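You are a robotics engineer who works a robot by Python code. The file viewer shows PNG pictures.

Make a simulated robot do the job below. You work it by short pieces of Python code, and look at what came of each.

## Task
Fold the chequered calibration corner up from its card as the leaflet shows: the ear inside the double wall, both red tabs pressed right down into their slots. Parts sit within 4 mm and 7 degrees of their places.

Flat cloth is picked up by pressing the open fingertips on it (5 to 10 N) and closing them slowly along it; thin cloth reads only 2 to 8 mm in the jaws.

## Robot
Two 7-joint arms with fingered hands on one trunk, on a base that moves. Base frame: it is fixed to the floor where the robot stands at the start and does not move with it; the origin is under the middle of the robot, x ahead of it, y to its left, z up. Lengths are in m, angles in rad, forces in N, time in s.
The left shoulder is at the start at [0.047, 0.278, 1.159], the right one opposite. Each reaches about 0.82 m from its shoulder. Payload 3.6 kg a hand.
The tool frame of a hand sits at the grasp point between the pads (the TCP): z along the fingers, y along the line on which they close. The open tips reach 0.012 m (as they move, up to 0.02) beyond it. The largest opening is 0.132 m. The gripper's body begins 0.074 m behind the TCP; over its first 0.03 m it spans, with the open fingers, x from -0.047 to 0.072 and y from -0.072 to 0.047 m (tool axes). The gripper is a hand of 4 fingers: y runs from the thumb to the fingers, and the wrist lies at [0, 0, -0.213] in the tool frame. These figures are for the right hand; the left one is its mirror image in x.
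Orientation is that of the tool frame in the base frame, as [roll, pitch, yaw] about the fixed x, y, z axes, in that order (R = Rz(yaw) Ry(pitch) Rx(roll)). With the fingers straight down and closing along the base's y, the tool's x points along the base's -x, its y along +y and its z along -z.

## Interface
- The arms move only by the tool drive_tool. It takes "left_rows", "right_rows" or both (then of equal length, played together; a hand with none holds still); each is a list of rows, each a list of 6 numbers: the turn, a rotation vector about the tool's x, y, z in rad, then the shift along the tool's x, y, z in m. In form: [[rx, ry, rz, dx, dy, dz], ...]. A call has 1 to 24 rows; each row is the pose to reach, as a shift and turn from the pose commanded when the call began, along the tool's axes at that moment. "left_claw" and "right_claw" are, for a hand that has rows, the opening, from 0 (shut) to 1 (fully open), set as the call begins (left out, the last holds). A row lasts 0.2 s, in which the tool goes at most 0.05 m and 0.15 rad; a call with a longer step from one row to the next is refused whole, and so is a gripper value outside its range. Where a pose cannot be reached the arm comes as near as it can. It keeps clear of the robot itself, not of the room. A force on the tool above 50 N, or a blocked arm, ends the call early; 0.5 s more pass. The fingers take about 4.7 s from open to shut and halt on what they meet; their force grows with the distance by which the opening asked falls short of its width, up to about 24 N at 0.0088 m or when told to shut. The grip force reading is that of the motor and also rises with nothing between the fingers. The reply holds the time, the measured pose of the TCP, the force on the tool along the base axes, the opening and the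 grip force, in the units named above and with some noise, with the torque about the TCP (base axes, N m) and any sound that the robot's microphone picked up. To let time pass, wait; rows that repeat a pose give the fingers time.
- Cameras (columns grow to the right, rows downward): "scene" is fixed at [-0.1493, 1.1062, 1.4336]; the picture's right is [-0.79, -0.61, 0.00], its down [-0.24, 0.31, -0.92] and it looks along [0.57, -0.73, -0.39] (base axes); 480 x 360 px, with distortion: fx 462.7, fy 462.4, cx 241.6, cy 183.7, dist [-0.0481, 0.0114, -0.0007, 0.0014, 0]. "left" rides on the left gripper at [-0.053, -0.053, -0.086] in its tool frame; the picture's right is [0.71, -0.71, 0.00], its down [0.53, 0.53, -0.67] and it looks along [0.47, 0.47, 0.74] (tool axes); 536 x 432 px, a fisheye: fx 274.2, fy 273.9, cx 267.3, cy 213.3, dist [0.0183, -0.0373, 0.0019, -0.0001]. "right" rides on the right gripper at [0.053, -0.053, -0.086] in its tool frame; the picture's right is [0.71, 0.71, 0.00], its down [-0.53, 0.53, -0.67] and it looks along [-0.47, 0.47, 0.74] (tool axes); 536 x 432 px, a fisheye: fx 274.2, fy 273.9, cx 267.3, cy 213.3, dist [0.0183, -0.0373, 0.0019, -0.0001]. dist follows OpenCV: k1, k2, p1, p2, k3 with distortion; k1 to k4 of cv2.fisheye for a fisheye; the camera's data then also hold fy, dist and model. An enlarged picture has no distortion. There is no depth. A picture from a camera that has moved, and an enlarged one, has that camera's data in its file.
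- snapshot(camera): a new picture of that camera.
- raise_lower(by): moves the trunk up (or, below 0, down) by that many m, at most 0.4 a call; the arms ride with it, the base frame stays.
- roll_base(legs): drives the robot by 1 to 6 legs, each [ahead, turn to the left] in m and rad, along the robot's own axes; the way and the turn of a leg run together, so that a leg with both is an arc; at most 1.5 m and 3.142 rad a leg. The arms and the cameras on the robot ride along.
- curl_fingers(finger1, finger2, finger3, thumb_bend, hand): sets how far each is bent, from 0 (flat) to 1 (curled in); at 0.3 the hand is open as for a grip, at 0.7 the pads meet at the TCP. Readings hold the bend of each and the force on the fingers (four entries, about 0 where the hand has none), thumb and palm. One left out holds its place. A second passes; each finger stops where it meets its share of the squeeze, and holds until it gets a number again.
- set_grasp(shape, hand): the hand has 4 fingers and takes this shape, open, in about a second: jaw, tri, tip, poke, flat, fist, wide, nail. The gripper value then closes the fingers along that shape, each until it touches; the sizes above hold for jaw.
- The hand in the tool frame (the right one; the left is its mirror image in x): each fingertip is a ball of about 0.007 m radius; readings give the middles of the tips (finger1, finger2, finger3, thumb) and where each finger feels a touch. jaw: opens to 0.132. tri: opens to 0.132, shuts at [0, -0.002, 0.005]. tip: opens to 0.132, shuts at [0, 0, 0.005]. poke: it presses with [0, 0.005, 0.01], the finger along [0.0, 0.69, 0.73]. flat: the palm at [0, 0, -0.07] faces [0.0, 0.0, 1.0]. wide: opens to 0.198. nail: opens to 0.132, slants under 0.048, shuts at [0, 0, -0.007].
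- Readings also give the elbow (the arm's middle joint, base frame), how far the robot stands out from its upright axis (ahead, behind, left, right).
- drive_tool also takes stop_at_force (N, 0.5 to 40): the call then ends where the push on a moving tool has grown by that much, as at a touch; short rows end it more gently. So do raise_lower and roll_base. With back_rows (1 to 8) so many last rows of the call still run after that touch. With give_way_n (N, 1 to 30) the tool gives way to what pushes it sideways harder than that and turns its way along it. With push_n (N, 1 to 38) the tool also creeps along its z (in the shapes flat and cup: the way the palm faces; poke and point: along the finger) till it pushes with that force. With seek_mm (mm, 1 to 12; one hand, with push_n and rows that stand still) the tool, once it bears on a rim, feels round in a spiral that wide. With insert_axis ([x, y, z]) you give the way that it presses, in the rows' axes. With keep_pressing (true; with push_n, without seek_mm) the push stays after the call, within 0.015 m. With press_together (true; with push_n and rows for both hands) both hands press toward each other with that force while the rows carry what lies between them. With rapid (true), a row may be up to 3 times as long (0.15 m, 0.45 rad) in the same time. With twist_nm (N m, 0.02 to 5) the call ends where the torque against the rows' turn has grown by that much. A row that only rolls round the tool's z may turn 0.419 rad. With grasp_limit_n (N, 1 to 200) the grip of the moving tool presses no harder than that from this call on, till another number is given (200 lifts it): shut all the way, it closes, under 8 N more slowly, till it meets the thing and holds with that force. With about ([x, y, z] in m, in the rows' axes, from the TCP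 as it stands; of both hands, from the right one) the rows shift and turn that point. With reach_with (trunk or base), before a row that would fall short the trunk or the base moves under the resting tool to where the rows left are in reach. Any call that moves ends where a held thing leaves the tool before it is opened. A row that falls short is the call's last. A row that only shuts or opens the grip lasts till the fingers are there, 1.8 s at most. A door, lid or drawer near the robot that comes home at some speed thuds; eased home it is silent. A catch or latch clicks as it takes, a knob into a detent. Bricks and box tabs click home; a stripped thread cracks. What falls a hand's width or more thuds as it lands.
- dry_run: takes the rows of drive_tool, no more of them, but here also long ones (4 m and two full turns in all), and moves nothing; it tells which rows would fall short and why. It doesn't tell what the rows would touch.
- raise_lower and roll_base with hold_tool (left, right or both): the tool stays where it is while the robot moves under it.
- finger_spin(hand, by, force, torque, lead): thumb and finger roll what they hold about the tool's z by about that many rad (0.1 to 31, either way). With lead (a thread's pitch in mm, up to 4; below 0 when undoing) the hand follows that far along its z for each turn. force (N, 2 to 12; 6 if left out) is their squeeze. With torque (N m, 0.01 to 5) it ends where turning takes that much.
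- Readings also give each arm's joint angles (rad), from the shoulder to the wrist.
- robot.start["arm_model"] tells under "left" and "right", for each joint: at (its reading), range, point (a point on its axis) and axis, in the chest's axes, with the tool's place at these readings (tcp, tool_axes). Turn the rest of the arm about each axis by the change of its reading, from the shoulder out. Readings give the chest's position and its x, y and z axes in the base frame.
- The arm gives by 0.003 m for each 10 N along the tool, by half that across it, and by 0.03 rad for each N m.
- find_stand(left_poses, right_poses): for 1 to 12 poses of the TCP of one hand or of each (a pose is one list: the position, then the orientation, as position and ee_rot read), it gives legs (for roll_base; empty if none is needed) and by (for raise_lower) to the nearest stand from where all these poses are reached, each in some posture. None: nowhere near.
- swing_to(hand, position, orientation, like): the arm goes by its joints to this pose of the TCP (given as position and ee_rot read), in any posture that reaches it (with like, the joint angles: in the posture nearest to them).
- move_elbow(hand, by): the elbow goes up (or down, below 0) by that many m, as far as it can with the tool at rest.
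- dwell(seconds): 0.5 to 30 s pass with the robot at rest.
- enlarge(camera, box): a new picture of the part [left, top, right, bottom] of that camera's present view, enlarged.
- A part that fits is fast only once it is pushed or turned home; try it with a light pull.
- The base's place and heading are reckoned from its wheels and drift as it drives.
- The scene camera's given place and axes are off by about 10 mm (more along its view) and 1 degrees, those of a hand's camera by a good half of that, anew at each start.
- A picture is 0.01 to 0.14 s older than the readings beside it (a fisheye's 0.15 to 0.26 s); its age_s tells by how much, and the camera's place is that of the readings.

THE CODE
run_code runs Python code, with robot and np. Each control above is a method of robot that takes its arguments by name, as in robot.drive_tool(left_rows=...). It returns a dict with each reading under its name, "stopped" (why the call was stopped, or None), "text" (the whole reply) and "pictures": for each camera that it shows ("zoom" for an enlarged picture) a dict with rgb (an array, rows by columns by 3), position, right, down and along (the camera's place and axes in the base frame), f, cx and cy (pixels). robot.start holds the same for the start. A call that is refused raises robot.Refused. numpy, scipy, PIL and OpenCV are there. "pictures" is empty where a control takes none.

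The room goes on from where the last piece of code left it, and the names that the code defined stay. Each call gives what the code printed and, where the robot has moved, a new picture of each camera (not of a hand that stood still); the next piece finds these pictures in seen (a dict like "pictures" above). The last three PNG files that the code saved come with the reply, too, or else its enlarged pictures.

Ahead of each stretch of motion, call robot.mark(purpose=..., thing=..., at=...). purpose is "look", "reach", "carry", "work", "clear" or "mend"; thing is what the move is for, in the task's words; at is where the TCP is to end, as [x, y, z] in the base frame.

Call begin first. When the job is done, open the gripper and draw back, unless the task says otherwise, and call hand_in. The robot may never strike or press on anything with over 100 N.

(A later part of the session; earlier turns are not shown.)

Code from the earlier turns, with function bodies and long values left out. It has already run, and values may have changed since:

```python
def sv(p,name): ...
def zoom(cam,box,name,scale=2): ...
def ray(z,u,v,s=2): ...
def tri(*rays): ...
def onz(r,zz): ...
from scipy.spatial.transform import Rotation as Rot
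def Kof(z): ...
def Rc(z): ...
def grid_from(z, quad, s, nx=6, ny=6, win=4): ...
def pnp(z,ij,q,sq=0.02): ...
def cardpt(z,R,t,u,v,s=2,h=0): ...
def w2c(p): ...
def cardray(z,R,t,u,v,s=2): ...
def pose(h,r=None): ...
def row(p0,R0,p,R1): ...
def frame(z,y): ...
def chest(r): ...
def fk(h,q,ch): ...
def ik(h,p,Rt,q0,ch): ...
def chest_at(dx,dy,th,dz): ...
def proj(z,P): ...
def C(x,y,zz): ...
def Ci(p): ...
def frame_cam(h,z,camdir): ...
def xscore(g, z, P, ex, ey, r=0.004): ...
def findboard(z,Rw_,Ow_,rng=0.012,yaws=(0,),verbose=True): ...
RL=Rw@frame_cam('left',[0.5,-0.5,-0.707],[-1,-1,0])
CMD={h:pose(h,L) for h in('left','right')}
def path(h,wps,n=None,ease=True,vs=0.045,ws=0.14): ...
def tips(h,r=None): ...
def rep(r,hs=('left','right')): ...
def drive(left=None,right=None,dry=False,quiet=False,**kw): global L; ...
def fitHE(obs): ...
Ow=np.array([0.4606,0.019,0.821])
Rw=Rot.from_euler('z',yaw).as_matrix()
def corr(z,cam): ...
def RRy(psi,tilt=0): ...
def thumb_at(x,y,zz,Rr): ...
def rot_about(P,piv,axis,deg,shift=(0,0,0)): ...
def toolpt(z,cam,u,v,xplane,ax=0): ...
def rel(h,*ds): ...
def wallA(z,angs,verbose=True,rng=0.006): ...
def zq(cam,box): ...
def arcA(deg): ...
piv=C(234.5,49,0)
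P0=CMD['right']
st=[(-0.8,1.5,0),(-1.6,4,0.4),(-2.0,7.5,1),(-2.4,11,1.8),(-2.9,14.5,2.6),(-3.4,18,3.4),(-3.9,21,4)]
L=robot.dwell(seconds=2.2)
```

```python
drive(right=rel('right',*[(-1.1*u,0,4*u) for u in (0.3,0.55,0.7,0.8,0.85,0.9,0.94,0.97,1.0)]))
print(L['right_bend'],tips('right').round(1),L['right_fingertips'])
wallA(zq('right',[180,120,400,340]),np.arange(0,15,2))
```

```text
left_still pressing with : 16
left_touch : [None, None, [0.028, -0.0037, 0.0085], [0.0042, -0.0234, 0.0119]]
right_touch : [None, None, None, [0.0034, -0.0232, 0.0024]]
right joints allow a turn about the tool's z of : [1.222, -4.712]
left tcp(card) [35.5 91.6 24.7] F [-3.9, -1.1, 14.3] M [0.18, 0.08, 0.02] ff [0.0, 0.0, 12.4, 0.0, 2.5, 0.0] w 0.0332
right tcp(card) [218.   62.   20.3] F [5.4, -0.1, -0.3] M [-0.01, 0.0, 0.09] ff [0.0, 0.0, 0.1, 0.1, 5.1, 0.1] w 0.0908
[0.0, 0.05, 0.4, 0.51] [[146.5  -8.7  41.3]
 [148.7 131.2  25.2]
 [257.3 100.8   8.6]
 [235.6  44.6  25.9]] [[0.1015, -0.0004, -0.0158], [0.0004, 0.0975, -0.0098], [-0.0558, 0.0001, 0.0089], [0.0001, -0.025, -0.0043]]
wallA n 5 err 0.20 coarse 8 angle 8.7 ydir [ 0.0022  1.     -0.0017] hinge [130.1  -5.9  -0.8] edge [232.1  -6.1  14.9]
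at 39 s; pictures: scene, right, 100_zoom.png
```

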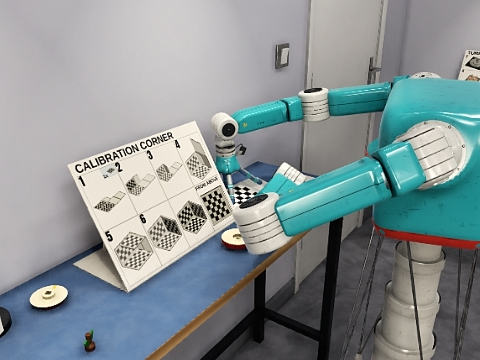

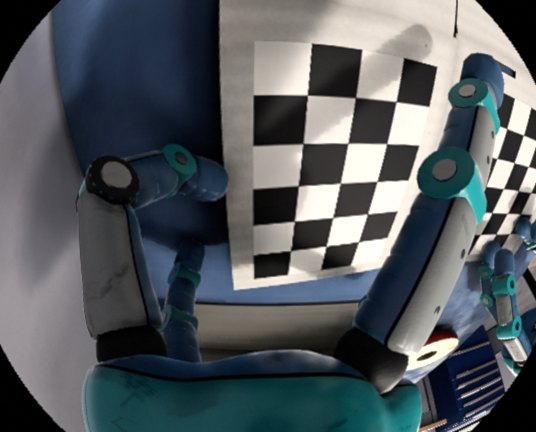

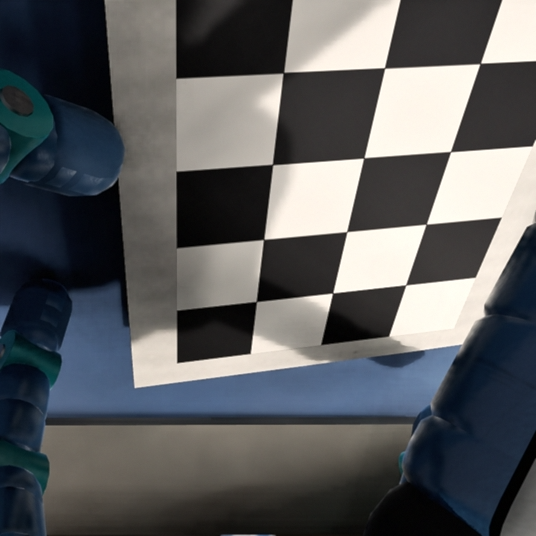

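```python
L=robot.curl_fingers(finger3=0.6,hand='right'); rep(L,('right',)); print(L['right_bend'],tips('right').round(1),L['right_fingertips'])
wallA(zq('right',[180,120,400,340]),np.arange(6,15,1),rng=0.009)
```

```text
left_mean force : [-3.92, -1.19, 15.01]
left_still pressing with : 16
left_touch : [None, None, [0.0283, -0.0037, 0.0091], [0.0037, -0.0237, 0.0129]]
right_mean force : [5.53, 0.01, -0.32]
right_touch : [None, None, None, [0.0039, -0.0233, 0.0019]]
right tcp(card) [217.8  62.1  20.4] F [4.3, 0.9, -1.2] M [0.04, 0.0, 0.09] ff [0.0, 0.0, 0.0, 0.1, 4.8, 0.1] w 0.0907
[0.0, 0.05, 0.49, 0.5] [[146.3  -8.6  41.4]
 [148.5 131.3  25.3]
 [245.3  89.4   8. ]
 [235.4  44.7  26. ]] [[0.1015, -0.0004, -0.0158], [0.0004, 0.0975, -0.0098], [-0.0394, 0.0004, 0.0104], [0.0001, -0.025, -0.0043]]
wallA n 5 err 0.16 coarse 9 angle 9.1 ydir [ 0.0039  0.9999 -0.0138] hinge [129.8  -5.8  -0. ] edge [231.7  -6.   16.3]
at 40 s; pictures: scene, 103_zoom.png
```

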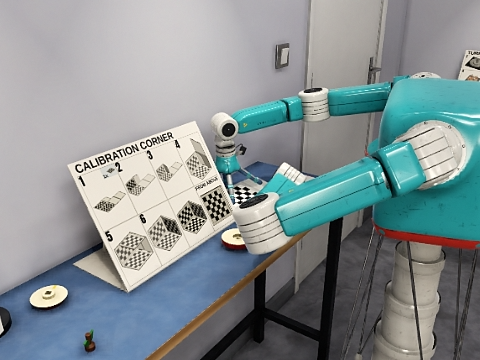

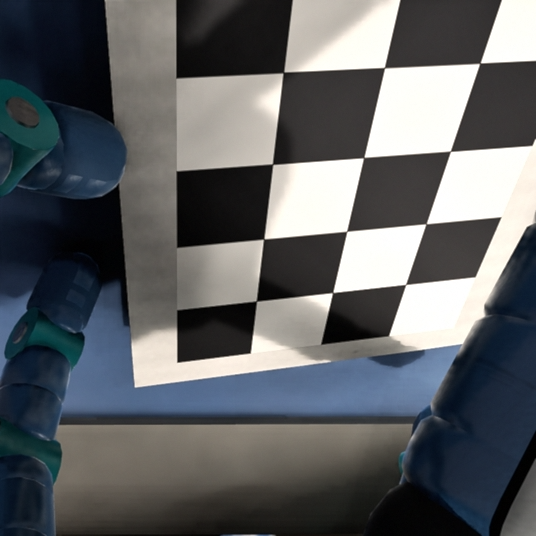

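```python
L=robot.dwell(seconds=1.1); rep(L,('right',)); print(L['right_bend'],tips('right').round(1),L['right_fingertips'])
wallA(zq('right',[180,120,400,340]),np.arange(6,15,1),rng=0.009)
o=findboard(zq('left',[100,0,380,260]),Rw,Ow,rng=0.006)
```

```text
left_mean force : [-4.0, -1.47, 14.67]
left_still pressing with : 16
left_touch : [None, None, [0.0281, -0.0039, 0.0089], [0.0037, -0.0246, 0.0128]]
right_mean force : [4.74, 0.52, -0.2]
right_touch : [None, None, [-0.0253, 0.0039, 0.0016], [0.0044, -0.0235, 0.0019]]
right tcp(card) [216.8  62.   20.9] F [4.7, 0.6, -0.6] M [0.02, 0.03, 0.12] ff [0.1, 0.0, 0.2, 0.0, 4.4, 0.0] w 0.0908
[0.0, 0.05, 0.57, 0.5] [[145.3  -8.9  41.8]
 [147.4 131.1  25.7]
 [235.7  80.8  11.8]
 [234.4  44.6  26.5]] [[0.1015, -0.0004, -0.0158], [0.0004, 0.0975, -0.0098], [-0.0271, 0.0003, 0.0078], [0.0001, -0.025, -0.0043]]
wallA n 5 err 0.28 coarse 9 angle 9.7 ydir [ 0.0062  0.9994 -0.0329] hinge [130.1  -6.8   2.2] edge [231.9  -6.8  19.5]
n 19 err 0.11 [-0.0527  0.0874  1.406 ] [0.4582 0.0172 0.8219]
at 41 s; pictures: scene, 106_zoom.png, 107_zoom.png
```

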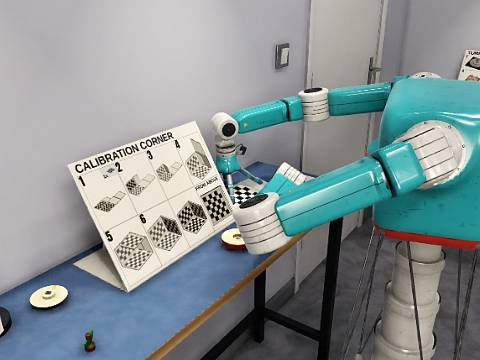

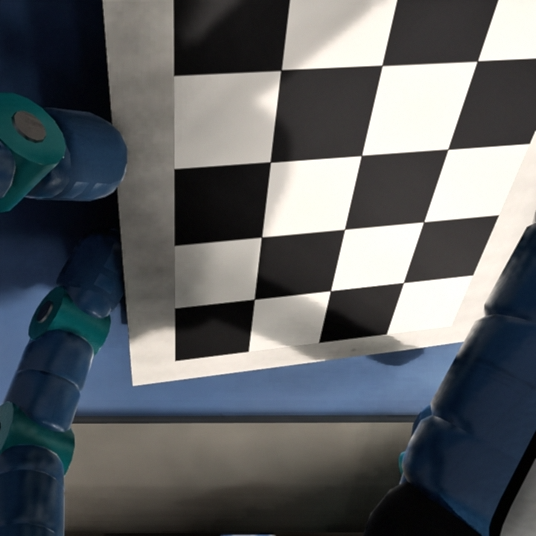

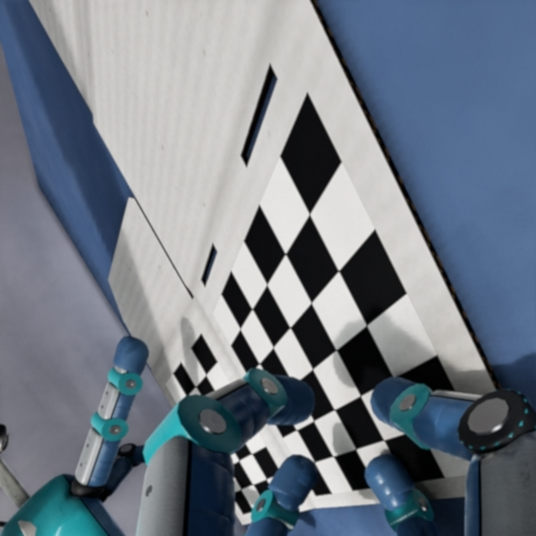

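```python
L=robot.curl_fingers(thumb_bend=0.0,finger3=0.63,hand='right'); rep(L,('right',)); print(L['right_bend'],tips('right').round(1),L['right_fingertips'])
wallA(zq('right',[180,120,400,340]),np.arange(6,15,1),rng=0.009)
```

```text
left_mean force : [-3.8, -1.98, 15.23]
left_still pressing with : 16
left_touch : [None, None, [0.0288, -0.0046, 0.0088], [0.0042, -0.0246, 0.0128]]
right_mean force : [3.16, 0.59, -0.81]
right_touch : [None, None, [-0.0249, 0.0026, 0.0008], None]
right tcp(card) [216.7  61.8  19.2] F [3.2, 1.1, -1.0] M [0.0, 0.02, -0.02] ff [0.1, 0.0, 3.0, 0.0, 0.0, 0.0] w 0.1
[0.0, 0.05, 0.58, 0.4] [[145.   -8.8  40.1]
 [147.6 131.2  24.2]
 [234.1  79.1  10.9]
 [251.2  26.3  22.8]] [[0.1015, -0.0004, -0.0158], [0.0004, 0.0975, -0.0098], [-0.025, 0.0004, 0.007], [0.0006, -0.0496, -0.0011]]
wallA n 5 err 0.34 coarse 10 angle 9.5 ydir [ 0.0084  0.9996 -0.0282] hinge [129.7  -6.4   3.2] edge [231.5  -6.8  20.2]
at 42 s; pictures: scene, right, 110_zoom.png
```

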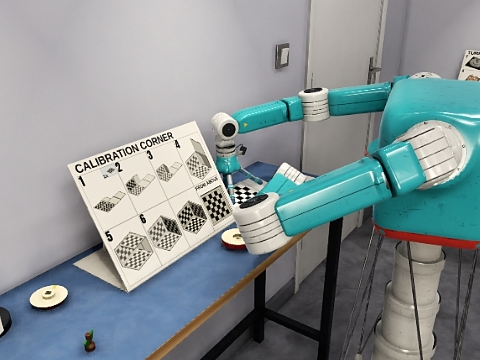

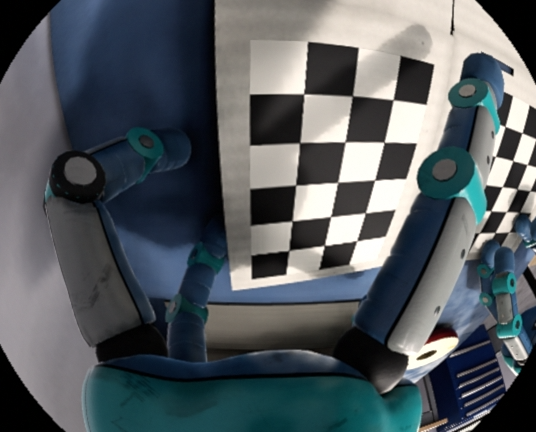

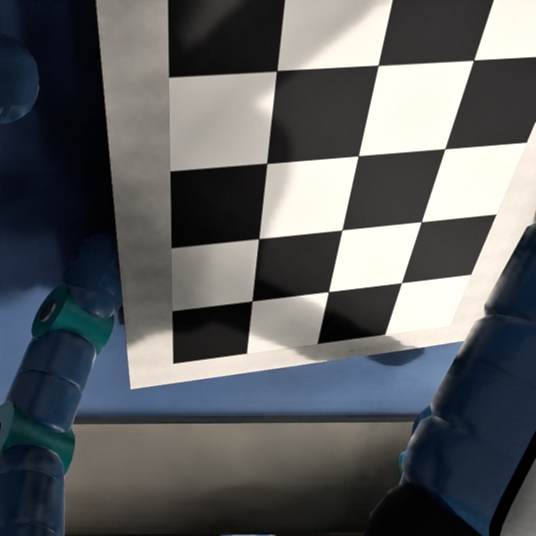

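```python
F3=np.array([-0.025,0,0.007])
def RR2(psi,roll,pitch=0): return Rot.from_rotvec(Rw@np.array([0,1.,0])*np.radians(pitch)).as_matrix()@Rot.from_rotvec(Rw@np.array([1.,0,0])*np.radians(roll)).as_matrix()@RRy(psi)
def f_at(x,y,zz,Rr,F): return (C(x,y,zz)-Rr@F,Rr)
CMD['right']=pose('right',L)
def arcA(deg):
    a=np.radians(deg); r=np.interp(deg,[6,30,50,70,90],[103.3,100,96,92,90])
    u=np.interp(deg,[25,45,95],[0,0.15,1])
    return f_at(131.3-2*u+r*np.cos(a),79-75*u,0.5+r*np.sin(a),RR2(45+40*u,-4+12*u),F3)
print(Ci(arcA(5.8)[0]))
robot.mark(purpose='work',thing='chequered wall (fold it up)',at=list(arcA(108)[0]))
pp=[arcA(a) for a in (8,12,17,23,29,35,41,47,53,59,65,71,77,83,89,95,100,104,107,108)]
r=drive(right=pp,dry=True)
if 'every row is in reach' in r['text']:
    drive(right=pp); print(L['right_bend'],tips('right').round(1),L['right_fingertips'])
    zc=zq('left',[40,60,300,320]); wallA(zc,np.arange(105,122,2),rng=0.009)
    zoom('scene',[195,130,315,220],'b.png',2); zoom('left',[20,20,300,300],'c.png',2)
```

```text
[216.3935  61.8537  19.1552]
every row is in reach
right fingertips at the last pose, as now bent (base frame): [[0.435, 0.009, 0.93], [0.522, 0.119, 0.939], [0.56, 0.03, 0.909], [0.543, -0.024, 0.909]]
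left_still pressing with : 16
left_touch : [None, None, [0.0276, -0.0036, 0.0086], [0.0035, -0.0248, 0.0127]]
right_touch : [None, None, [-0.0171, -0.0002, 0.009], None]
right joints allow a turn about the tool's z of : [0.0, -6.109]
left tcp(card) [36.6 90.6 24.8] F [-2.5, -1.8, 15.2] M [0.19, 0.04, 0.03] ff [0.0, 0.0, 12.9, 0.0, 2.1, 0.0] w 0.0326
right tcp(card) [75.8  1.3 94.8] F [1.3, 0.6, 0.3] M [0.0, 0.02, -0.02] ff [0.1, 0.1, 1.4, 0.1, 0.0, 0.0] w 0.1186
[0.0, 0.05, 0.6, 0.05] [[-25.3  -9.9 109. ]
 [ 66.9  96.1 118.2]
 [ 98.3   4.   89.6]
 [ 83.  -82.3  89.1]] [[0.1015, -0.0004, -0.0158], [0.0004, 0.0975, -0.0098], [-0.0226, 0.0, 0.0056], [0.0, -0.0839, -0.0061]]
wallA n 6 err 0.05 coarse 115 angle 113.7 ydir [0.0353 0.9994 0.001 ] hinge [126.1  -4.   -1.9] edge [84.6 -2.7 92.6]
at 47 s; pictures: scene, right, b.png, c.png
```

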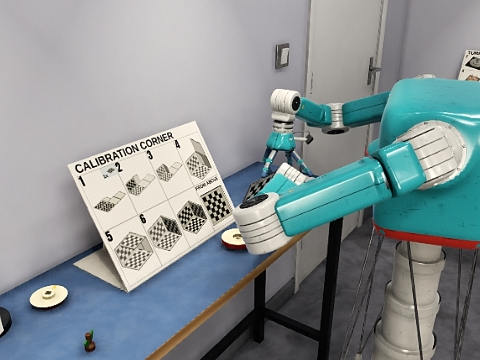

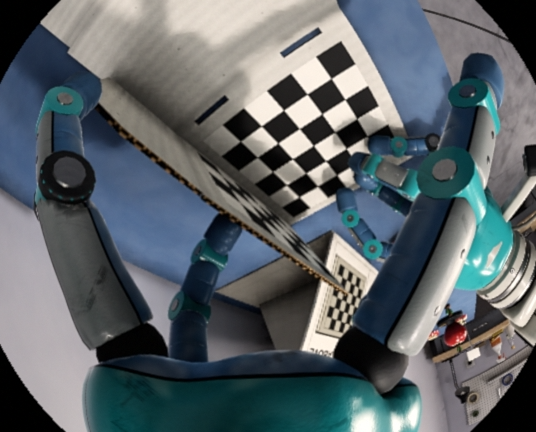

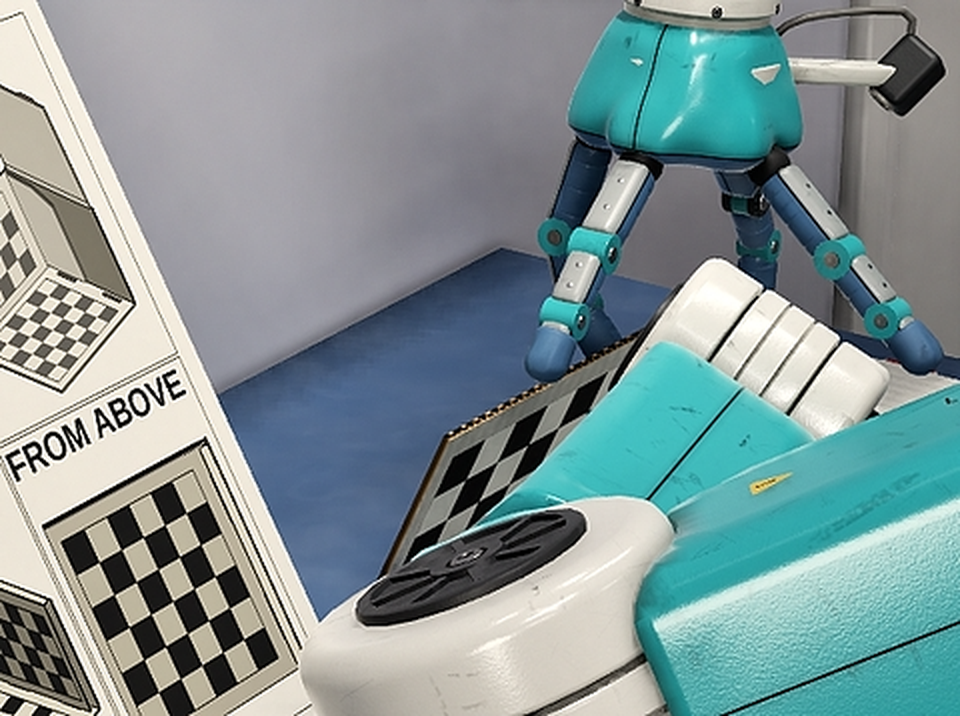

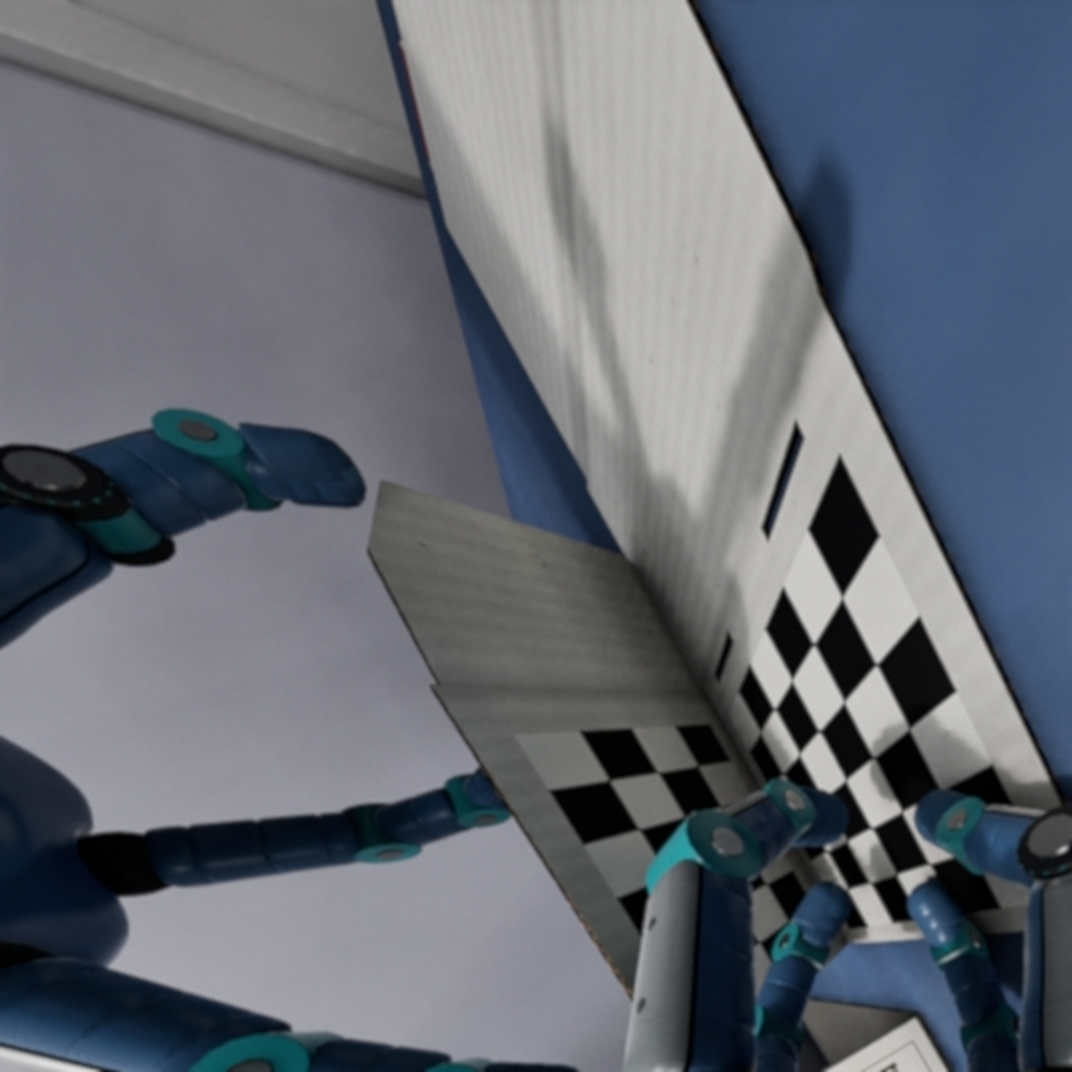

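```python
print(L['right_joint angles'],L['right_elbow'])
zc=zq('right',[170,20,400,250]); o=findboard(zc,Rw,Ow,rng=0.008,yaws=(-0.03,)); 
RH=CMD['right'][1]; F3=np.array([-0.022,0,0.0056]); CMD['right']=(pose('right',L)[0],RH)
def arcA2(deg,y,r=92):
    a=np.radians(deg); return f_at(127.5+r*np.cos(a),y,0+r*np.sin(a),RH,F3)
drive(right=[arcA2(a,y) for a,y in ((104,3),(98,1),(92,-2),(87,-5),(84,-7))]); print(L['right_bend'],tips('right').round(1),L['right_fingertips'])
zc=zq('left',[40,60,300,320]); wallA(zc,np.arange(85,112,2),rng=0.009)
```

```text
[1.021, 0.586, -0.768, 1.89, -1.913, 1.833, 3.011] [0.5094, -0.2751, 1.0243]
n 22 err 0.09 [-0.0323  0.0512  1.3371] [0.4575 0.0192 0.8203]
left_still pressing with : 16
left_touch : [None, None, [0.028, -0.0036, 0.0085], [0.0044, -0.024, 0.0131]]
right_touch : [None, None, [-0.0108, 0.001, 0.0054], None]
right joints allow a turn about the tool's z of : [0.175, -5.934]
left tcp(card) [36.7 90.4 24.8] F [-2.6, -3.0, 14.8] M [0.18, 0.0, 0.04] ff [0.0, 0.1, 12.7, 0.1, 2.1, 0.1] w 0.0327
right tcp(card) [114.8  -7.2  98.1] F [0.2, 0.3, -0.3] M [0.02, 0.0, 0.01] ff [0.1, 0.0, 0.8, 0.0, 0.1, 0.1] w 0.1185
[0.0, 0.05, 0.64, 0.05] [[ 13.7 -18.7 112.5]
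 [105.8  87.5 121.6]
 [132.2  -5.6  93. ]
 [122.2 -90.8  92.3]] [[0.1015, -0.0004, -0.0158], [0.0004, 0.0975, -0.0098], [-0.0174, -0.0007, 0.0053], [0.0, -0.0839, -0.0061]]
wallA n 6 err 0.14 coarse 97 angle 93.5 ydir [ 0.0389  0.9992 -0.0003] hinge [126.   -4.   -1.3] edge [119.7  -3.7 101.7]
at 48 s; pictures: scene, right, 118_zoom.png, 120_zoom.png
```

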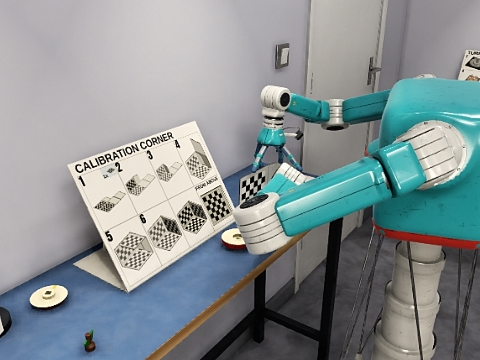

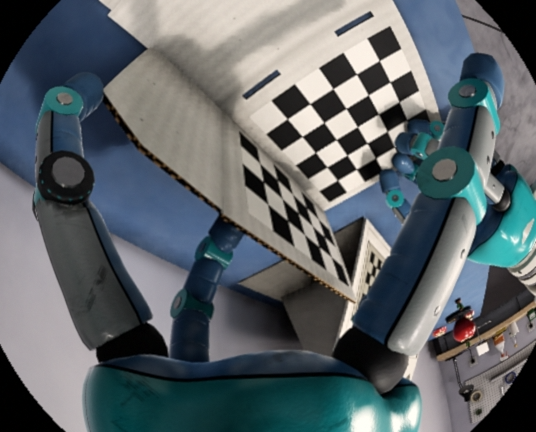

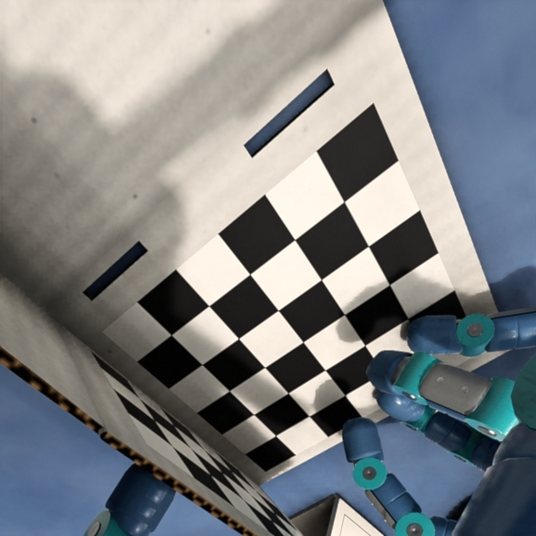

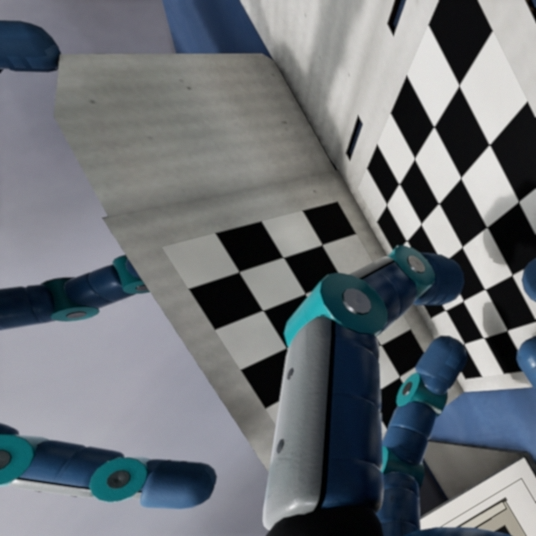

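```python
F3=np.array([-0.0174,0,0.0053])
robot.mark(purpose='clear',thing='chequered wall',at=list(arcA2(56,-12)[0]))
drive(right=[arcA2(a,y,93) for a,y in ((83,-7),(77,-8),(70,-9),(63,-10),(58,-11),(56,-12))]); print(L['right_bend'],tips('right').round(1),L['right_fingertips'])
zc=zq('left',[40,60,300,320]); wallA(zc,np.arange(55,85,2),rng=0.009)
```

```text
left_still pressing with : 16
left_touch : [None, None, [0.0283, -0.004, 0.0099], [0.0037, -0.0239, 0.0135]]
right joints allow a turn about the tool's z of : [0.349, -5.76]
left tcp(card) [36.7 90.4 24.8] F [-2.2, -2.4, 14.9] M [0.2, 0.04, 0.0] ff [0.0, 0.0, 12.8, 0.0, 2.0, 0.0] w 0.0327
right tcp(card) [162.9 -13.4  81.9] F [0.2, -0.4, -0.3] M [0.03, 0.01, -0.03] ff [0.0, 0.0, 0.3, 0.0, 0.0, 0.0] w 0.1185
[0.0, 0.05, 0.65, 0.05] [[ 61.9 -24.9  96.3]
 [154.   81.3 105.4]
 [177.4 -11.5  77.5]
 [170.3 -97.   76.1]] [[0.1015, -0.0004, -0.0158], [0.0004, 0.0975, -0.0098], [-0.0145, 0.0, 0.0046], [0.0, -0.0839, -0.0061]]
wallA n 5 err 0.01 coarse 63 angle 62.4 ydir [0.0313 0.9995 0.0001] hinge [128.6  -3.3  -1.5] edge [176.4  -4.8  89.9]
at 50 s; pictures: scene, right, 123_zoom.png
```

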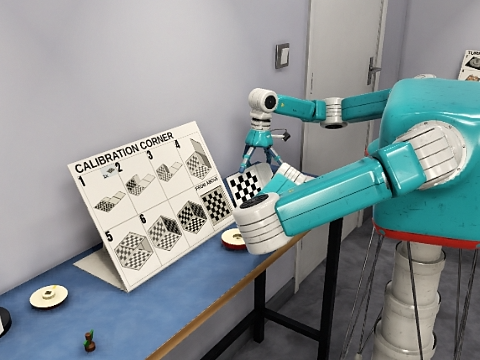

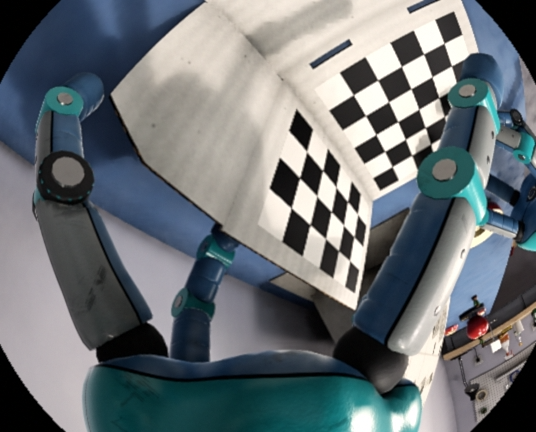

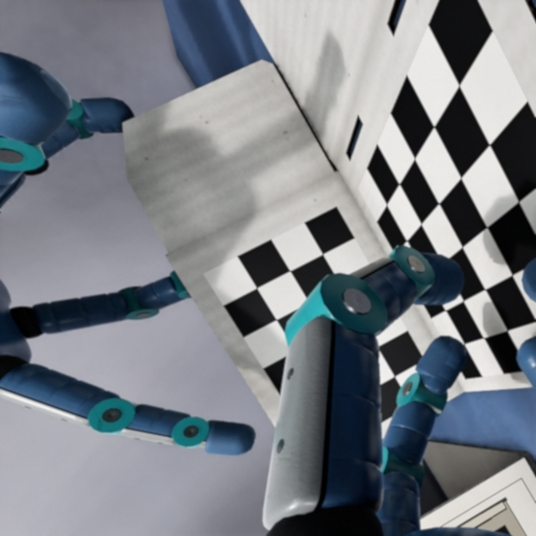

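```python
F3=np.array([-0.0145,0,0.0046])
robot.mark(purpose='clear',thing='chequered wall',at=list(f_at(200,-30,130,RH,F3)[0]))
drive(right=path('right',[f_at(196,-12,74,RH,F3),f_at(212,-16,85,RH,F3),f_at(212,-22,108,RH,F3),f_at(200,-30,132,RR2(85,3),F3)],n=8),quiet=True)
zc=zq('left',[40,60,300,320]); wallA(zc,np.arange(35,65,2),rng=0.009)
L=robot.set_grasp(shape='jaw',hand='right')
robot.mark(purpose='carry',thing='card (slide its tab end past the table edge)',at=list(pose('left',L)[0]+Rw@[0,-0.04,0]))
CMD['left']=pose('left',L)
ax=[float(v) for v in CMD['left'][1].T@np.array([0,0,-1.])]
drive(left=rel('left',*[(0,-y,1.5) for y in (1,4,9,15,21,27,32,36,39,40)]),push_n=7,insert_axis=ax)
print(tips('left').round(1))
o=findboard(zq('left',[100,0,380,260]),Rw,C(-3,-38,0),rng=0.012,yaws=(-0.06,-0.03,0))
```

```text
wallA n 6 err 0.14 coarse 59 angle 55.1 ydir [0.0249 0.9997 0.0016] hinge [126.2  -4.   -1.8] edge [185.3  -5.6  82.8]
left_touch : [None, None, [0.0291, -0.0037, 0.0103], None]
left joints allow a turn about the tool's z of : [2.269, -3.142]
left tcp(card) [35.3 54.6 24.4] F [1.3, -0.1, 0.5] M [0.02, -0.01, -0.01] ff [0.0, 0.0, 0.8, 0.1, 0.0, 0.1] w 0.033
right tcp(card) [186.3 -30.  136. ] F [-0.1, -0.8, -0.5] M [0.04, 0.0, -0.02] ff [0.0, 0.0, 0.0, 0.0, 0.1, 0.0] w 0.1318
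[[34.  32.2 32. ]
 [57.8 55.  31.6]
 [42.1 71.4  7.7]
 [17.8 49.2 10.1]]
n 15 err 0.09 [-0.0614  0.1485  2.6066] [ 0.4638 -0.0072  0.8198]
at 55 s; pictures: scene, right, left, 126_zoom.png, 129_zoom.png
```

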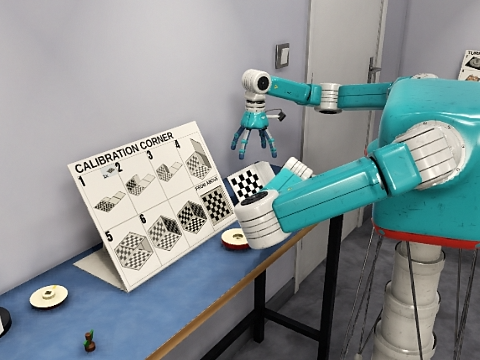

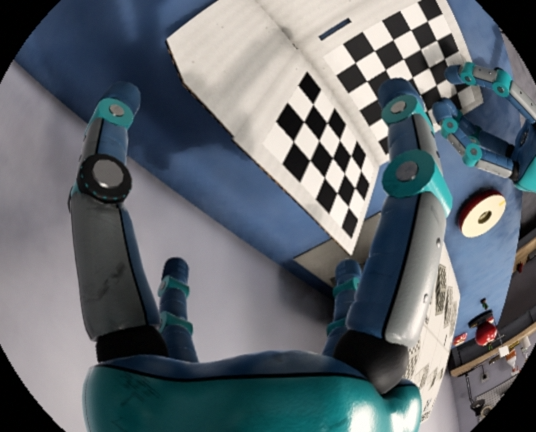

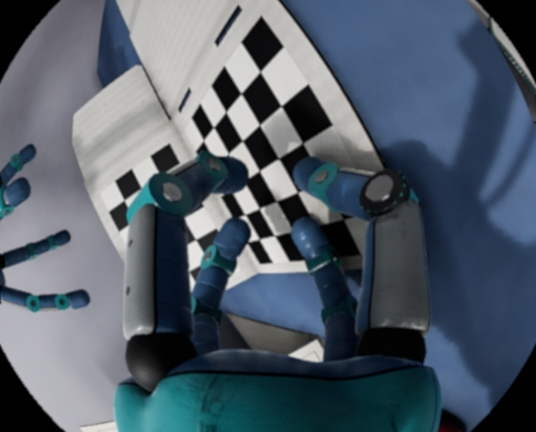

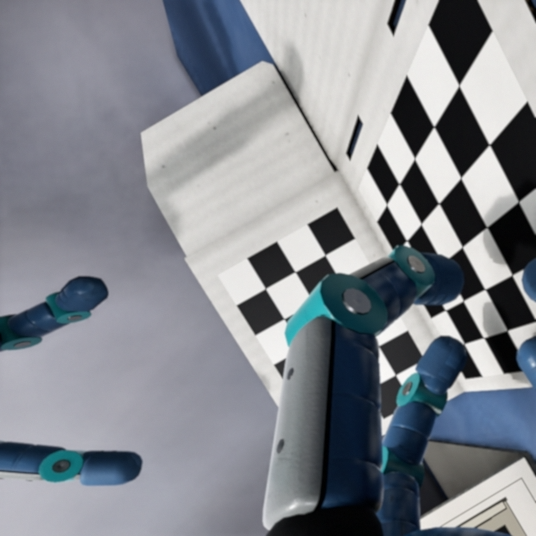

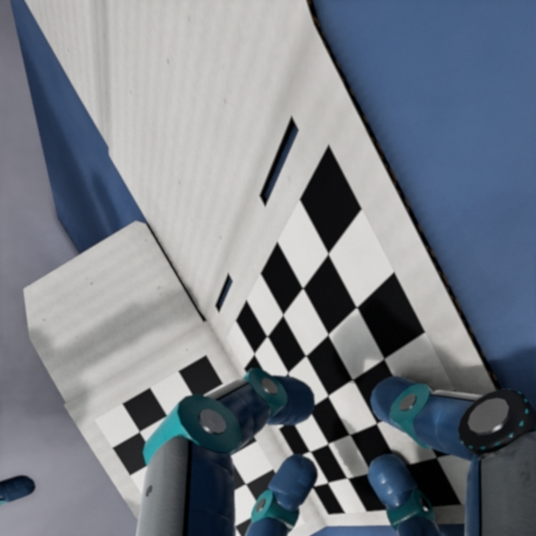

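```python
CMD['left']=pose('left',L)
drive(left=rel('left',(0,0,-1.5),(0,-1,-3),(0,-4,-3),(0,-8,-3),(-0.5,-12,-3),(-1,-16,-3),(-1,-18.5,-3),(-1,-19,-3)))
print(tips('left').round(1))
o=findboard(zq('left',[100,0,380,260]),Rw,C(0,-43,0),rng=0.012,yaws=(-0.03,0,0.03))
zc=zq('right',[250,0,450,180]); o=findboard(zc,Rw,C(0,-43,0),rng=0.012,yaws=(-0.03,0,0.03))
```

```text
left_touch : [None, None, [0.0279, -0.0045, 0.0089], [0.0036, -0.0237, 0.0126]]
left joints allow a turn about the tool's z of : [2.269, -2.793]
left tcp(card) [34.8 35.5 25. ] F [-1.3, 2.7, 7.1] M [0.08, 0.06, -0.01] ff [0.0, 0.0, 3.7, 0.0, 2.9, 0.1] w 0.031
right tcp(card) [185.8 -29.8 136.1] F [0.5, 0.2, -0.5] M [0.0, 0.03, 0.02] ff [0.0, 0.0, 0.0, 0.1, 0.1, 0.1] w 0.1318
[[33.4 13.1 32.7]
 [57.2 35.8 32.2]
 [40.7 52.3  9.7]
 [19.4 28.5  9.8]]
n 15 err 0.07 [-0.0659  0.0781  2.5684] [ 0.4627 -0.0127  0.8222]
n 13 err 0.06 [0.0025 0.1951 2.7441] [ 0.4642 -0.0118  0.8204]
at 57 s; pictures: scene, left, 132_zoom.png, 133_zoom.png
```

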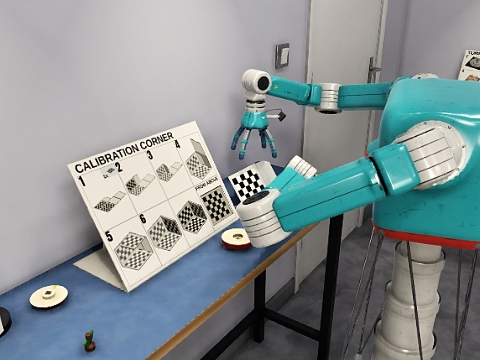

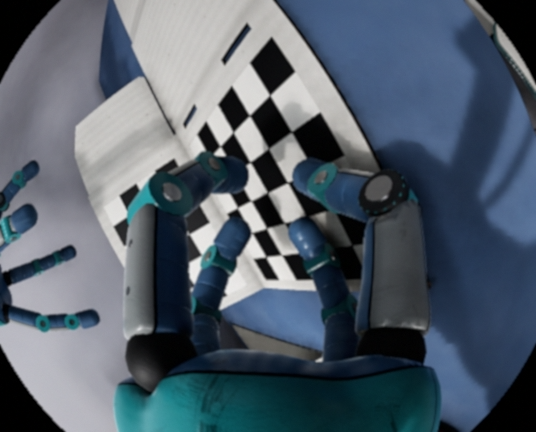

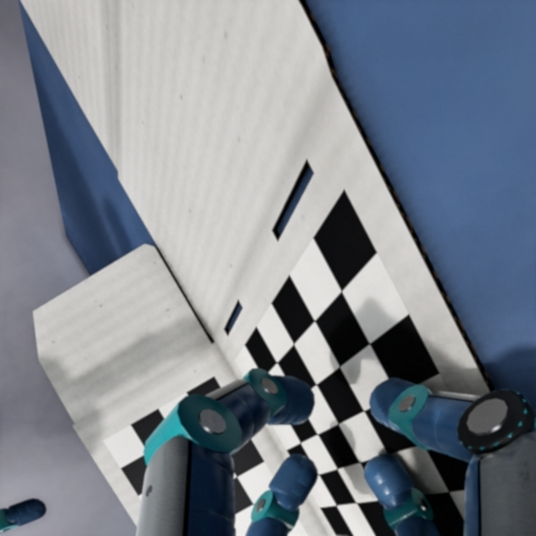

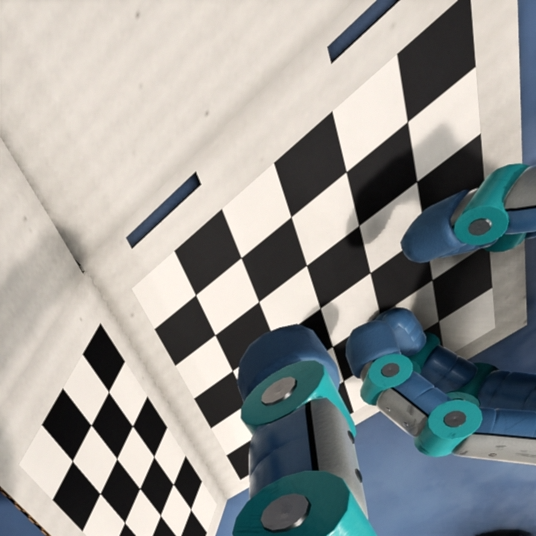

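```python
tl=tips('left'); P0=CMD['left']
drive(left=[rot_about(P0,C(*tl[2]),[-1,1,0],a,(0,-y,dz)) for a,y,dz in ((2,0,0.2),(4,1,0.5),(4.5,3,0.5),(4.5,6,0.5),(4.5,9,0.5),(4.5,12,0.5),(4.5,14,0.5))])
print(tips('left').round(1))
zc=zq('right',[250,0,450,180]); o=findboard(zc,Rw,C(0,-38,0),rng=0.012,yaws=(-0.03,0,0.03))
zc=zoom('right',[110,0,350,120],'a.png',2)
```

```text
left_touch : [None, None, [0.0278, -0.0044, 0.0087], None]
left joints allow a turn about the tool's z of : [2.443, -2.793]
left tcp(card) [35.8 21.2 27.1] F [-0.1, 1.2, 5.0] M [0.12, 0.02, 0.02] ff [0.0, 0.1, 4.3, 0.0, 0.0, 0.0] w 0.0328
right tcp(card) [186.  -29.9 136. ] F [0.2, 0.2, -0.1] M [0.09, -0.03, 0.01] ff [0.0, 0.0, 0.1, 0.0, 0.0, 0.0] w 0.1318
[[35.  -0.7 35.9]
 [58.6 22.  33. ]
 [40.8 37.3 10.6]
 [16.9 14.1 12.7]]
n 15 err 0.06 [0.0461 0.1918 3.1951] [ 0.4651 -0.0215  0.8203]
at 59 s; pictures: scene, left, a.png
```

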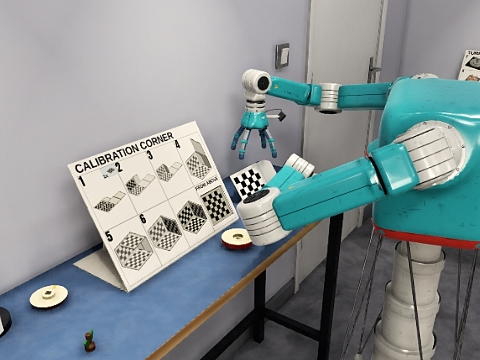

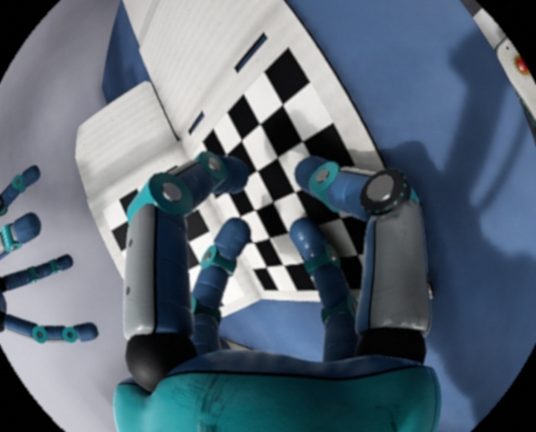

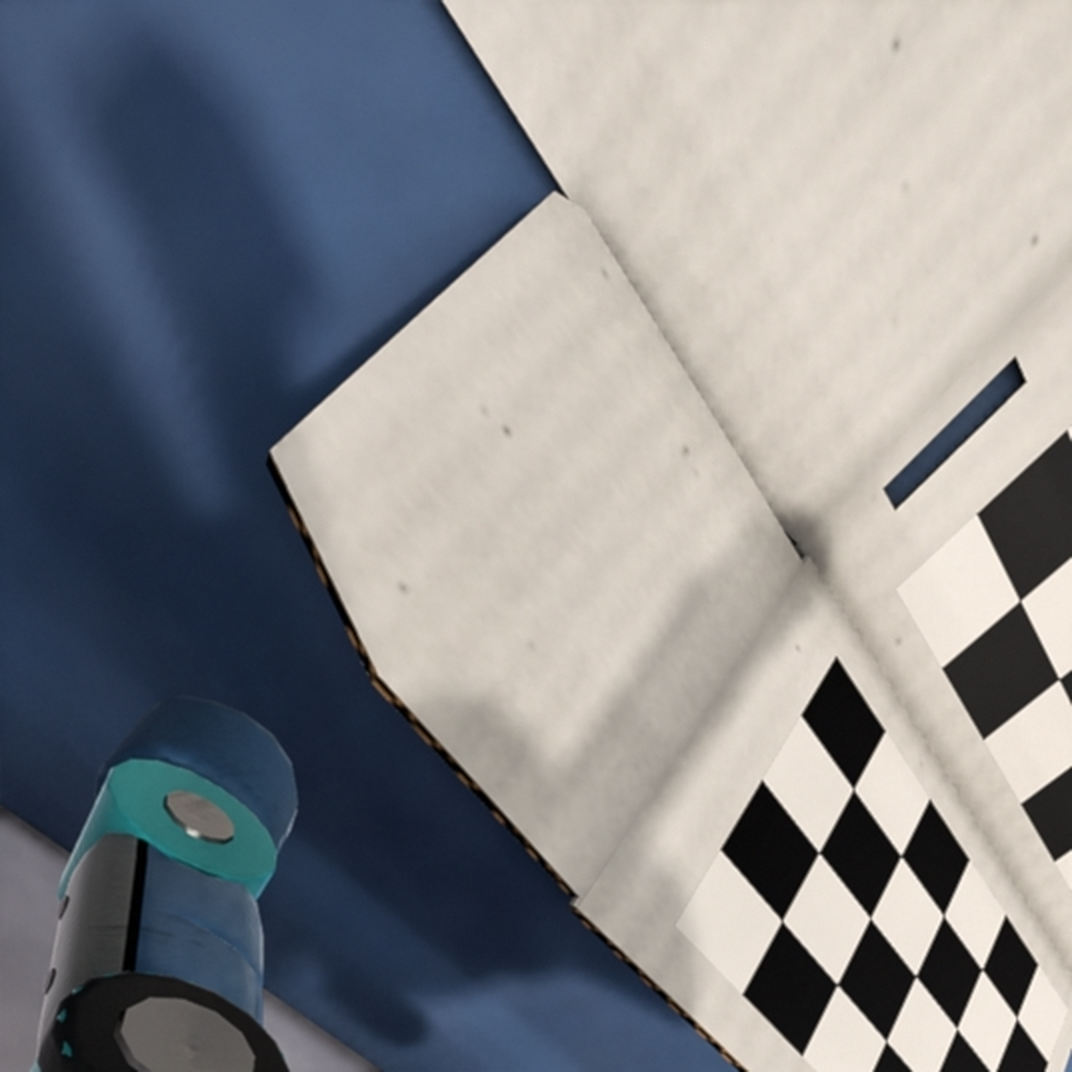

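```python
Ow=np.array([0.4645,-0.0218,0.821]); yaw=np.radians(3.1); Rw=Rot.from_euler('z',yaw).as_matrix()
CMD['left']=pose('left',L); CMD['right']=pose('right',L)
print(Ci(CMD['left'][0]),Ci(CMD['right'][0]))
RL2=Rot.from_rotvec(Rw@np.array([-1,1,0])/2**.5*np.radians(4)).as_matrix()@RL
RX=RRy(-135)
def forkA(deg,r=90,y=8):
    a=np.radians(deg); return (C(131.5+r*np.cos(a)-21,y,-1.2+r*np.sin(a)+5),RX)
c0=Ci(CMD['left'][0])
pl=path('left',[(C(c0[0]-2,c0[1]+3,c0[2]+8),CMD['left'][1]),(C(6,102,33),RL2),(C(4,104,27),RL2)],n=14)
# the right hand first rolls about its own axis, where rows may be long
p0,R0=CMD['right']
us=np.arange(1,15)/14; us=0.5*us+0.5*(3*us**2-2*us**3)
pr=[(p0,R0@Rot.from_euler('z',-np.radians(200)*u).as_matrix()) for u in us]
r=drive(pl,pr,dry=True)
if 'every row is in reach' in r['text']:
    robot.mark(purpose='reach',thing='top edge of the chequered wall; corner of the floor panel',at=list(forkA(44)[0]))
    drive(pl,pr,left_claw=0.06,right_claw=0.35,quiet=True)
    drive(path('left',[(C(4,104,21),RL2)],n=6),path('right',[forkA(47,122)],n=6))
    print(tips('left').round(1),tips('right').round(1),L['right_joint angles'])
    zc=zq('right',[140,70,420,330]); wallA(zc,np.arange(50,62,2))
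```

```text
[34.2052 62.041  27.1   ] [184.2402  10.5519 136.    ]
right hand would fall short: row 12, 13, 14 (row 12: joint 3, 7 at its end (1 is at the shoulder); short by 0.002 m and 2.269 rad; another posture of the arm reaches the last pose; with reach_with the robot looks for a place from which the rows are in reach)
left fingertips at the last pose, as now bent (base frame): [[0.464, 0.061, 0.854], [0.486, 0.085, 0.851], [0.468, 0.099, 0.828], [0.445, 0.075, 0.83]]
right fingertips at the last pose, as now bent (base frame): [[0.711, 0.032, 0.954], [0.681, -0.066, 0.949], [0.583, -0.035, 0.95], [0.613, 0.063, 0.956]]
at 59 s; pictures: scene
```

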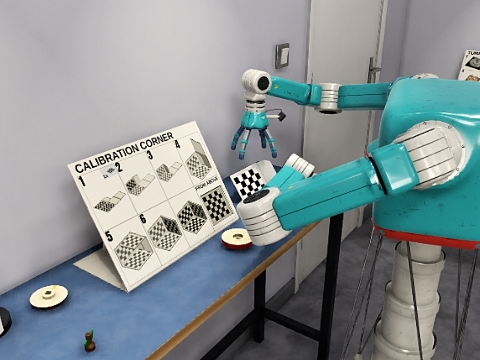

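```python
pl=path('left',[(C(c0[0]-2,c0[1]+3,c0[2]+8),CMD['left'][1]),(C(6,102,33),RL2),(C(4,104,27),RL2)],n=11)
us=np.arange(1,12)/11; us=0.5*us+0.5*(3*us**2-2*us**3)
pr=[(p0+np.array([0,0,-0.008])*u,R0@Rot.from_euler('z',-np.radians(170)*u).as_matrix()) for u in us]
pr0=[(p0,q[1]) for q in pr]
r=drive(pl,pr,dry=True)
if 'every row is in reach' in r['text']:
    robot.mark(purpose='reach',thing='top edge of the chequered wall; corner of the floor panel',at=list(forkA(44)[0]))
    try: drive(pl,pr,left_claw=0.06,right_claw=0.35,quiet=True)
    except robot.Refused as e:
        print(e); drive(pl,pr0,left_claw=0.06,right_claw=0.35,quiet=True)
    drive(path('left',[(C(4,104,21),RL2)],n=8),path('right',[forkA(49,122)],n=8))
    print(tips('left').round(1),tips('right').round(1),L['right_joint angles'])
    zc=zq('right',[140,70,420,330]); wallA(zc,np.arange(50,62,2))
```

```text
every row is in reach
left fingertips at the last pose, as now bent (base frame): [[0.464, 0.061, 0.854], [0.486, 0.085, 0.851], [0.468, 0.099, 0.828], [0.445, 0.075, 0.83]]
right fingertips at the last pose, as now bent (base frame): [[0.72, -0.004, 0.944], [0.644, -0.074, 0.94], [0.575, 0.001, 0.943], [0.65, 0.071, 0.948]]
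left_touch : [None, None, [0.0152, -0.0044, 0.0086], None]
left joints allow a turn about the tool's z of : [2.094, -3.316]
right joints allow a turn about the tool's z of : [4.189, -1.745]
left tcp(card) [  6.  103.8  18.2] F [0.7, -0.1, 2.6] M [-0.02, 0.03, 0.0] ff [0.0, 0.0, 1.7, 0.1, 0.0, 0.1] w 0.0082
right tcp(card) [190.2   7.7  96.1] F [0.2, 0.6, -1.0] M [-0.02, 0.01, -0.01] ff [0.1, 0.1, 0.0, 0.0, 0.0, 0.1] w 0.046
[[  7.3  91.9  21.2]
 [ 17.8 102.9  19.7]
 [  9.  109.8   8.9]
 [  0.3  99.4  10.1]] [[211.5  29.   91.1]
 [210.7 -12.8  91.6]
 [168.8 -13.9  91.5]
 [169.   28.5  91.2]] [1.335, 0.71, -1.114, 1.431, -1.7, 1.627, -1.15]
wallA n 9 err 0.06 coarse 56 angle 54.5 ydir [-0.0032  1.     -0.0001] hinge [127.3  -3.   -2.1] edge [187.2  -2.8  81.9]
at 65 s; pictures: scene, right, left, 144_zoom.png
```

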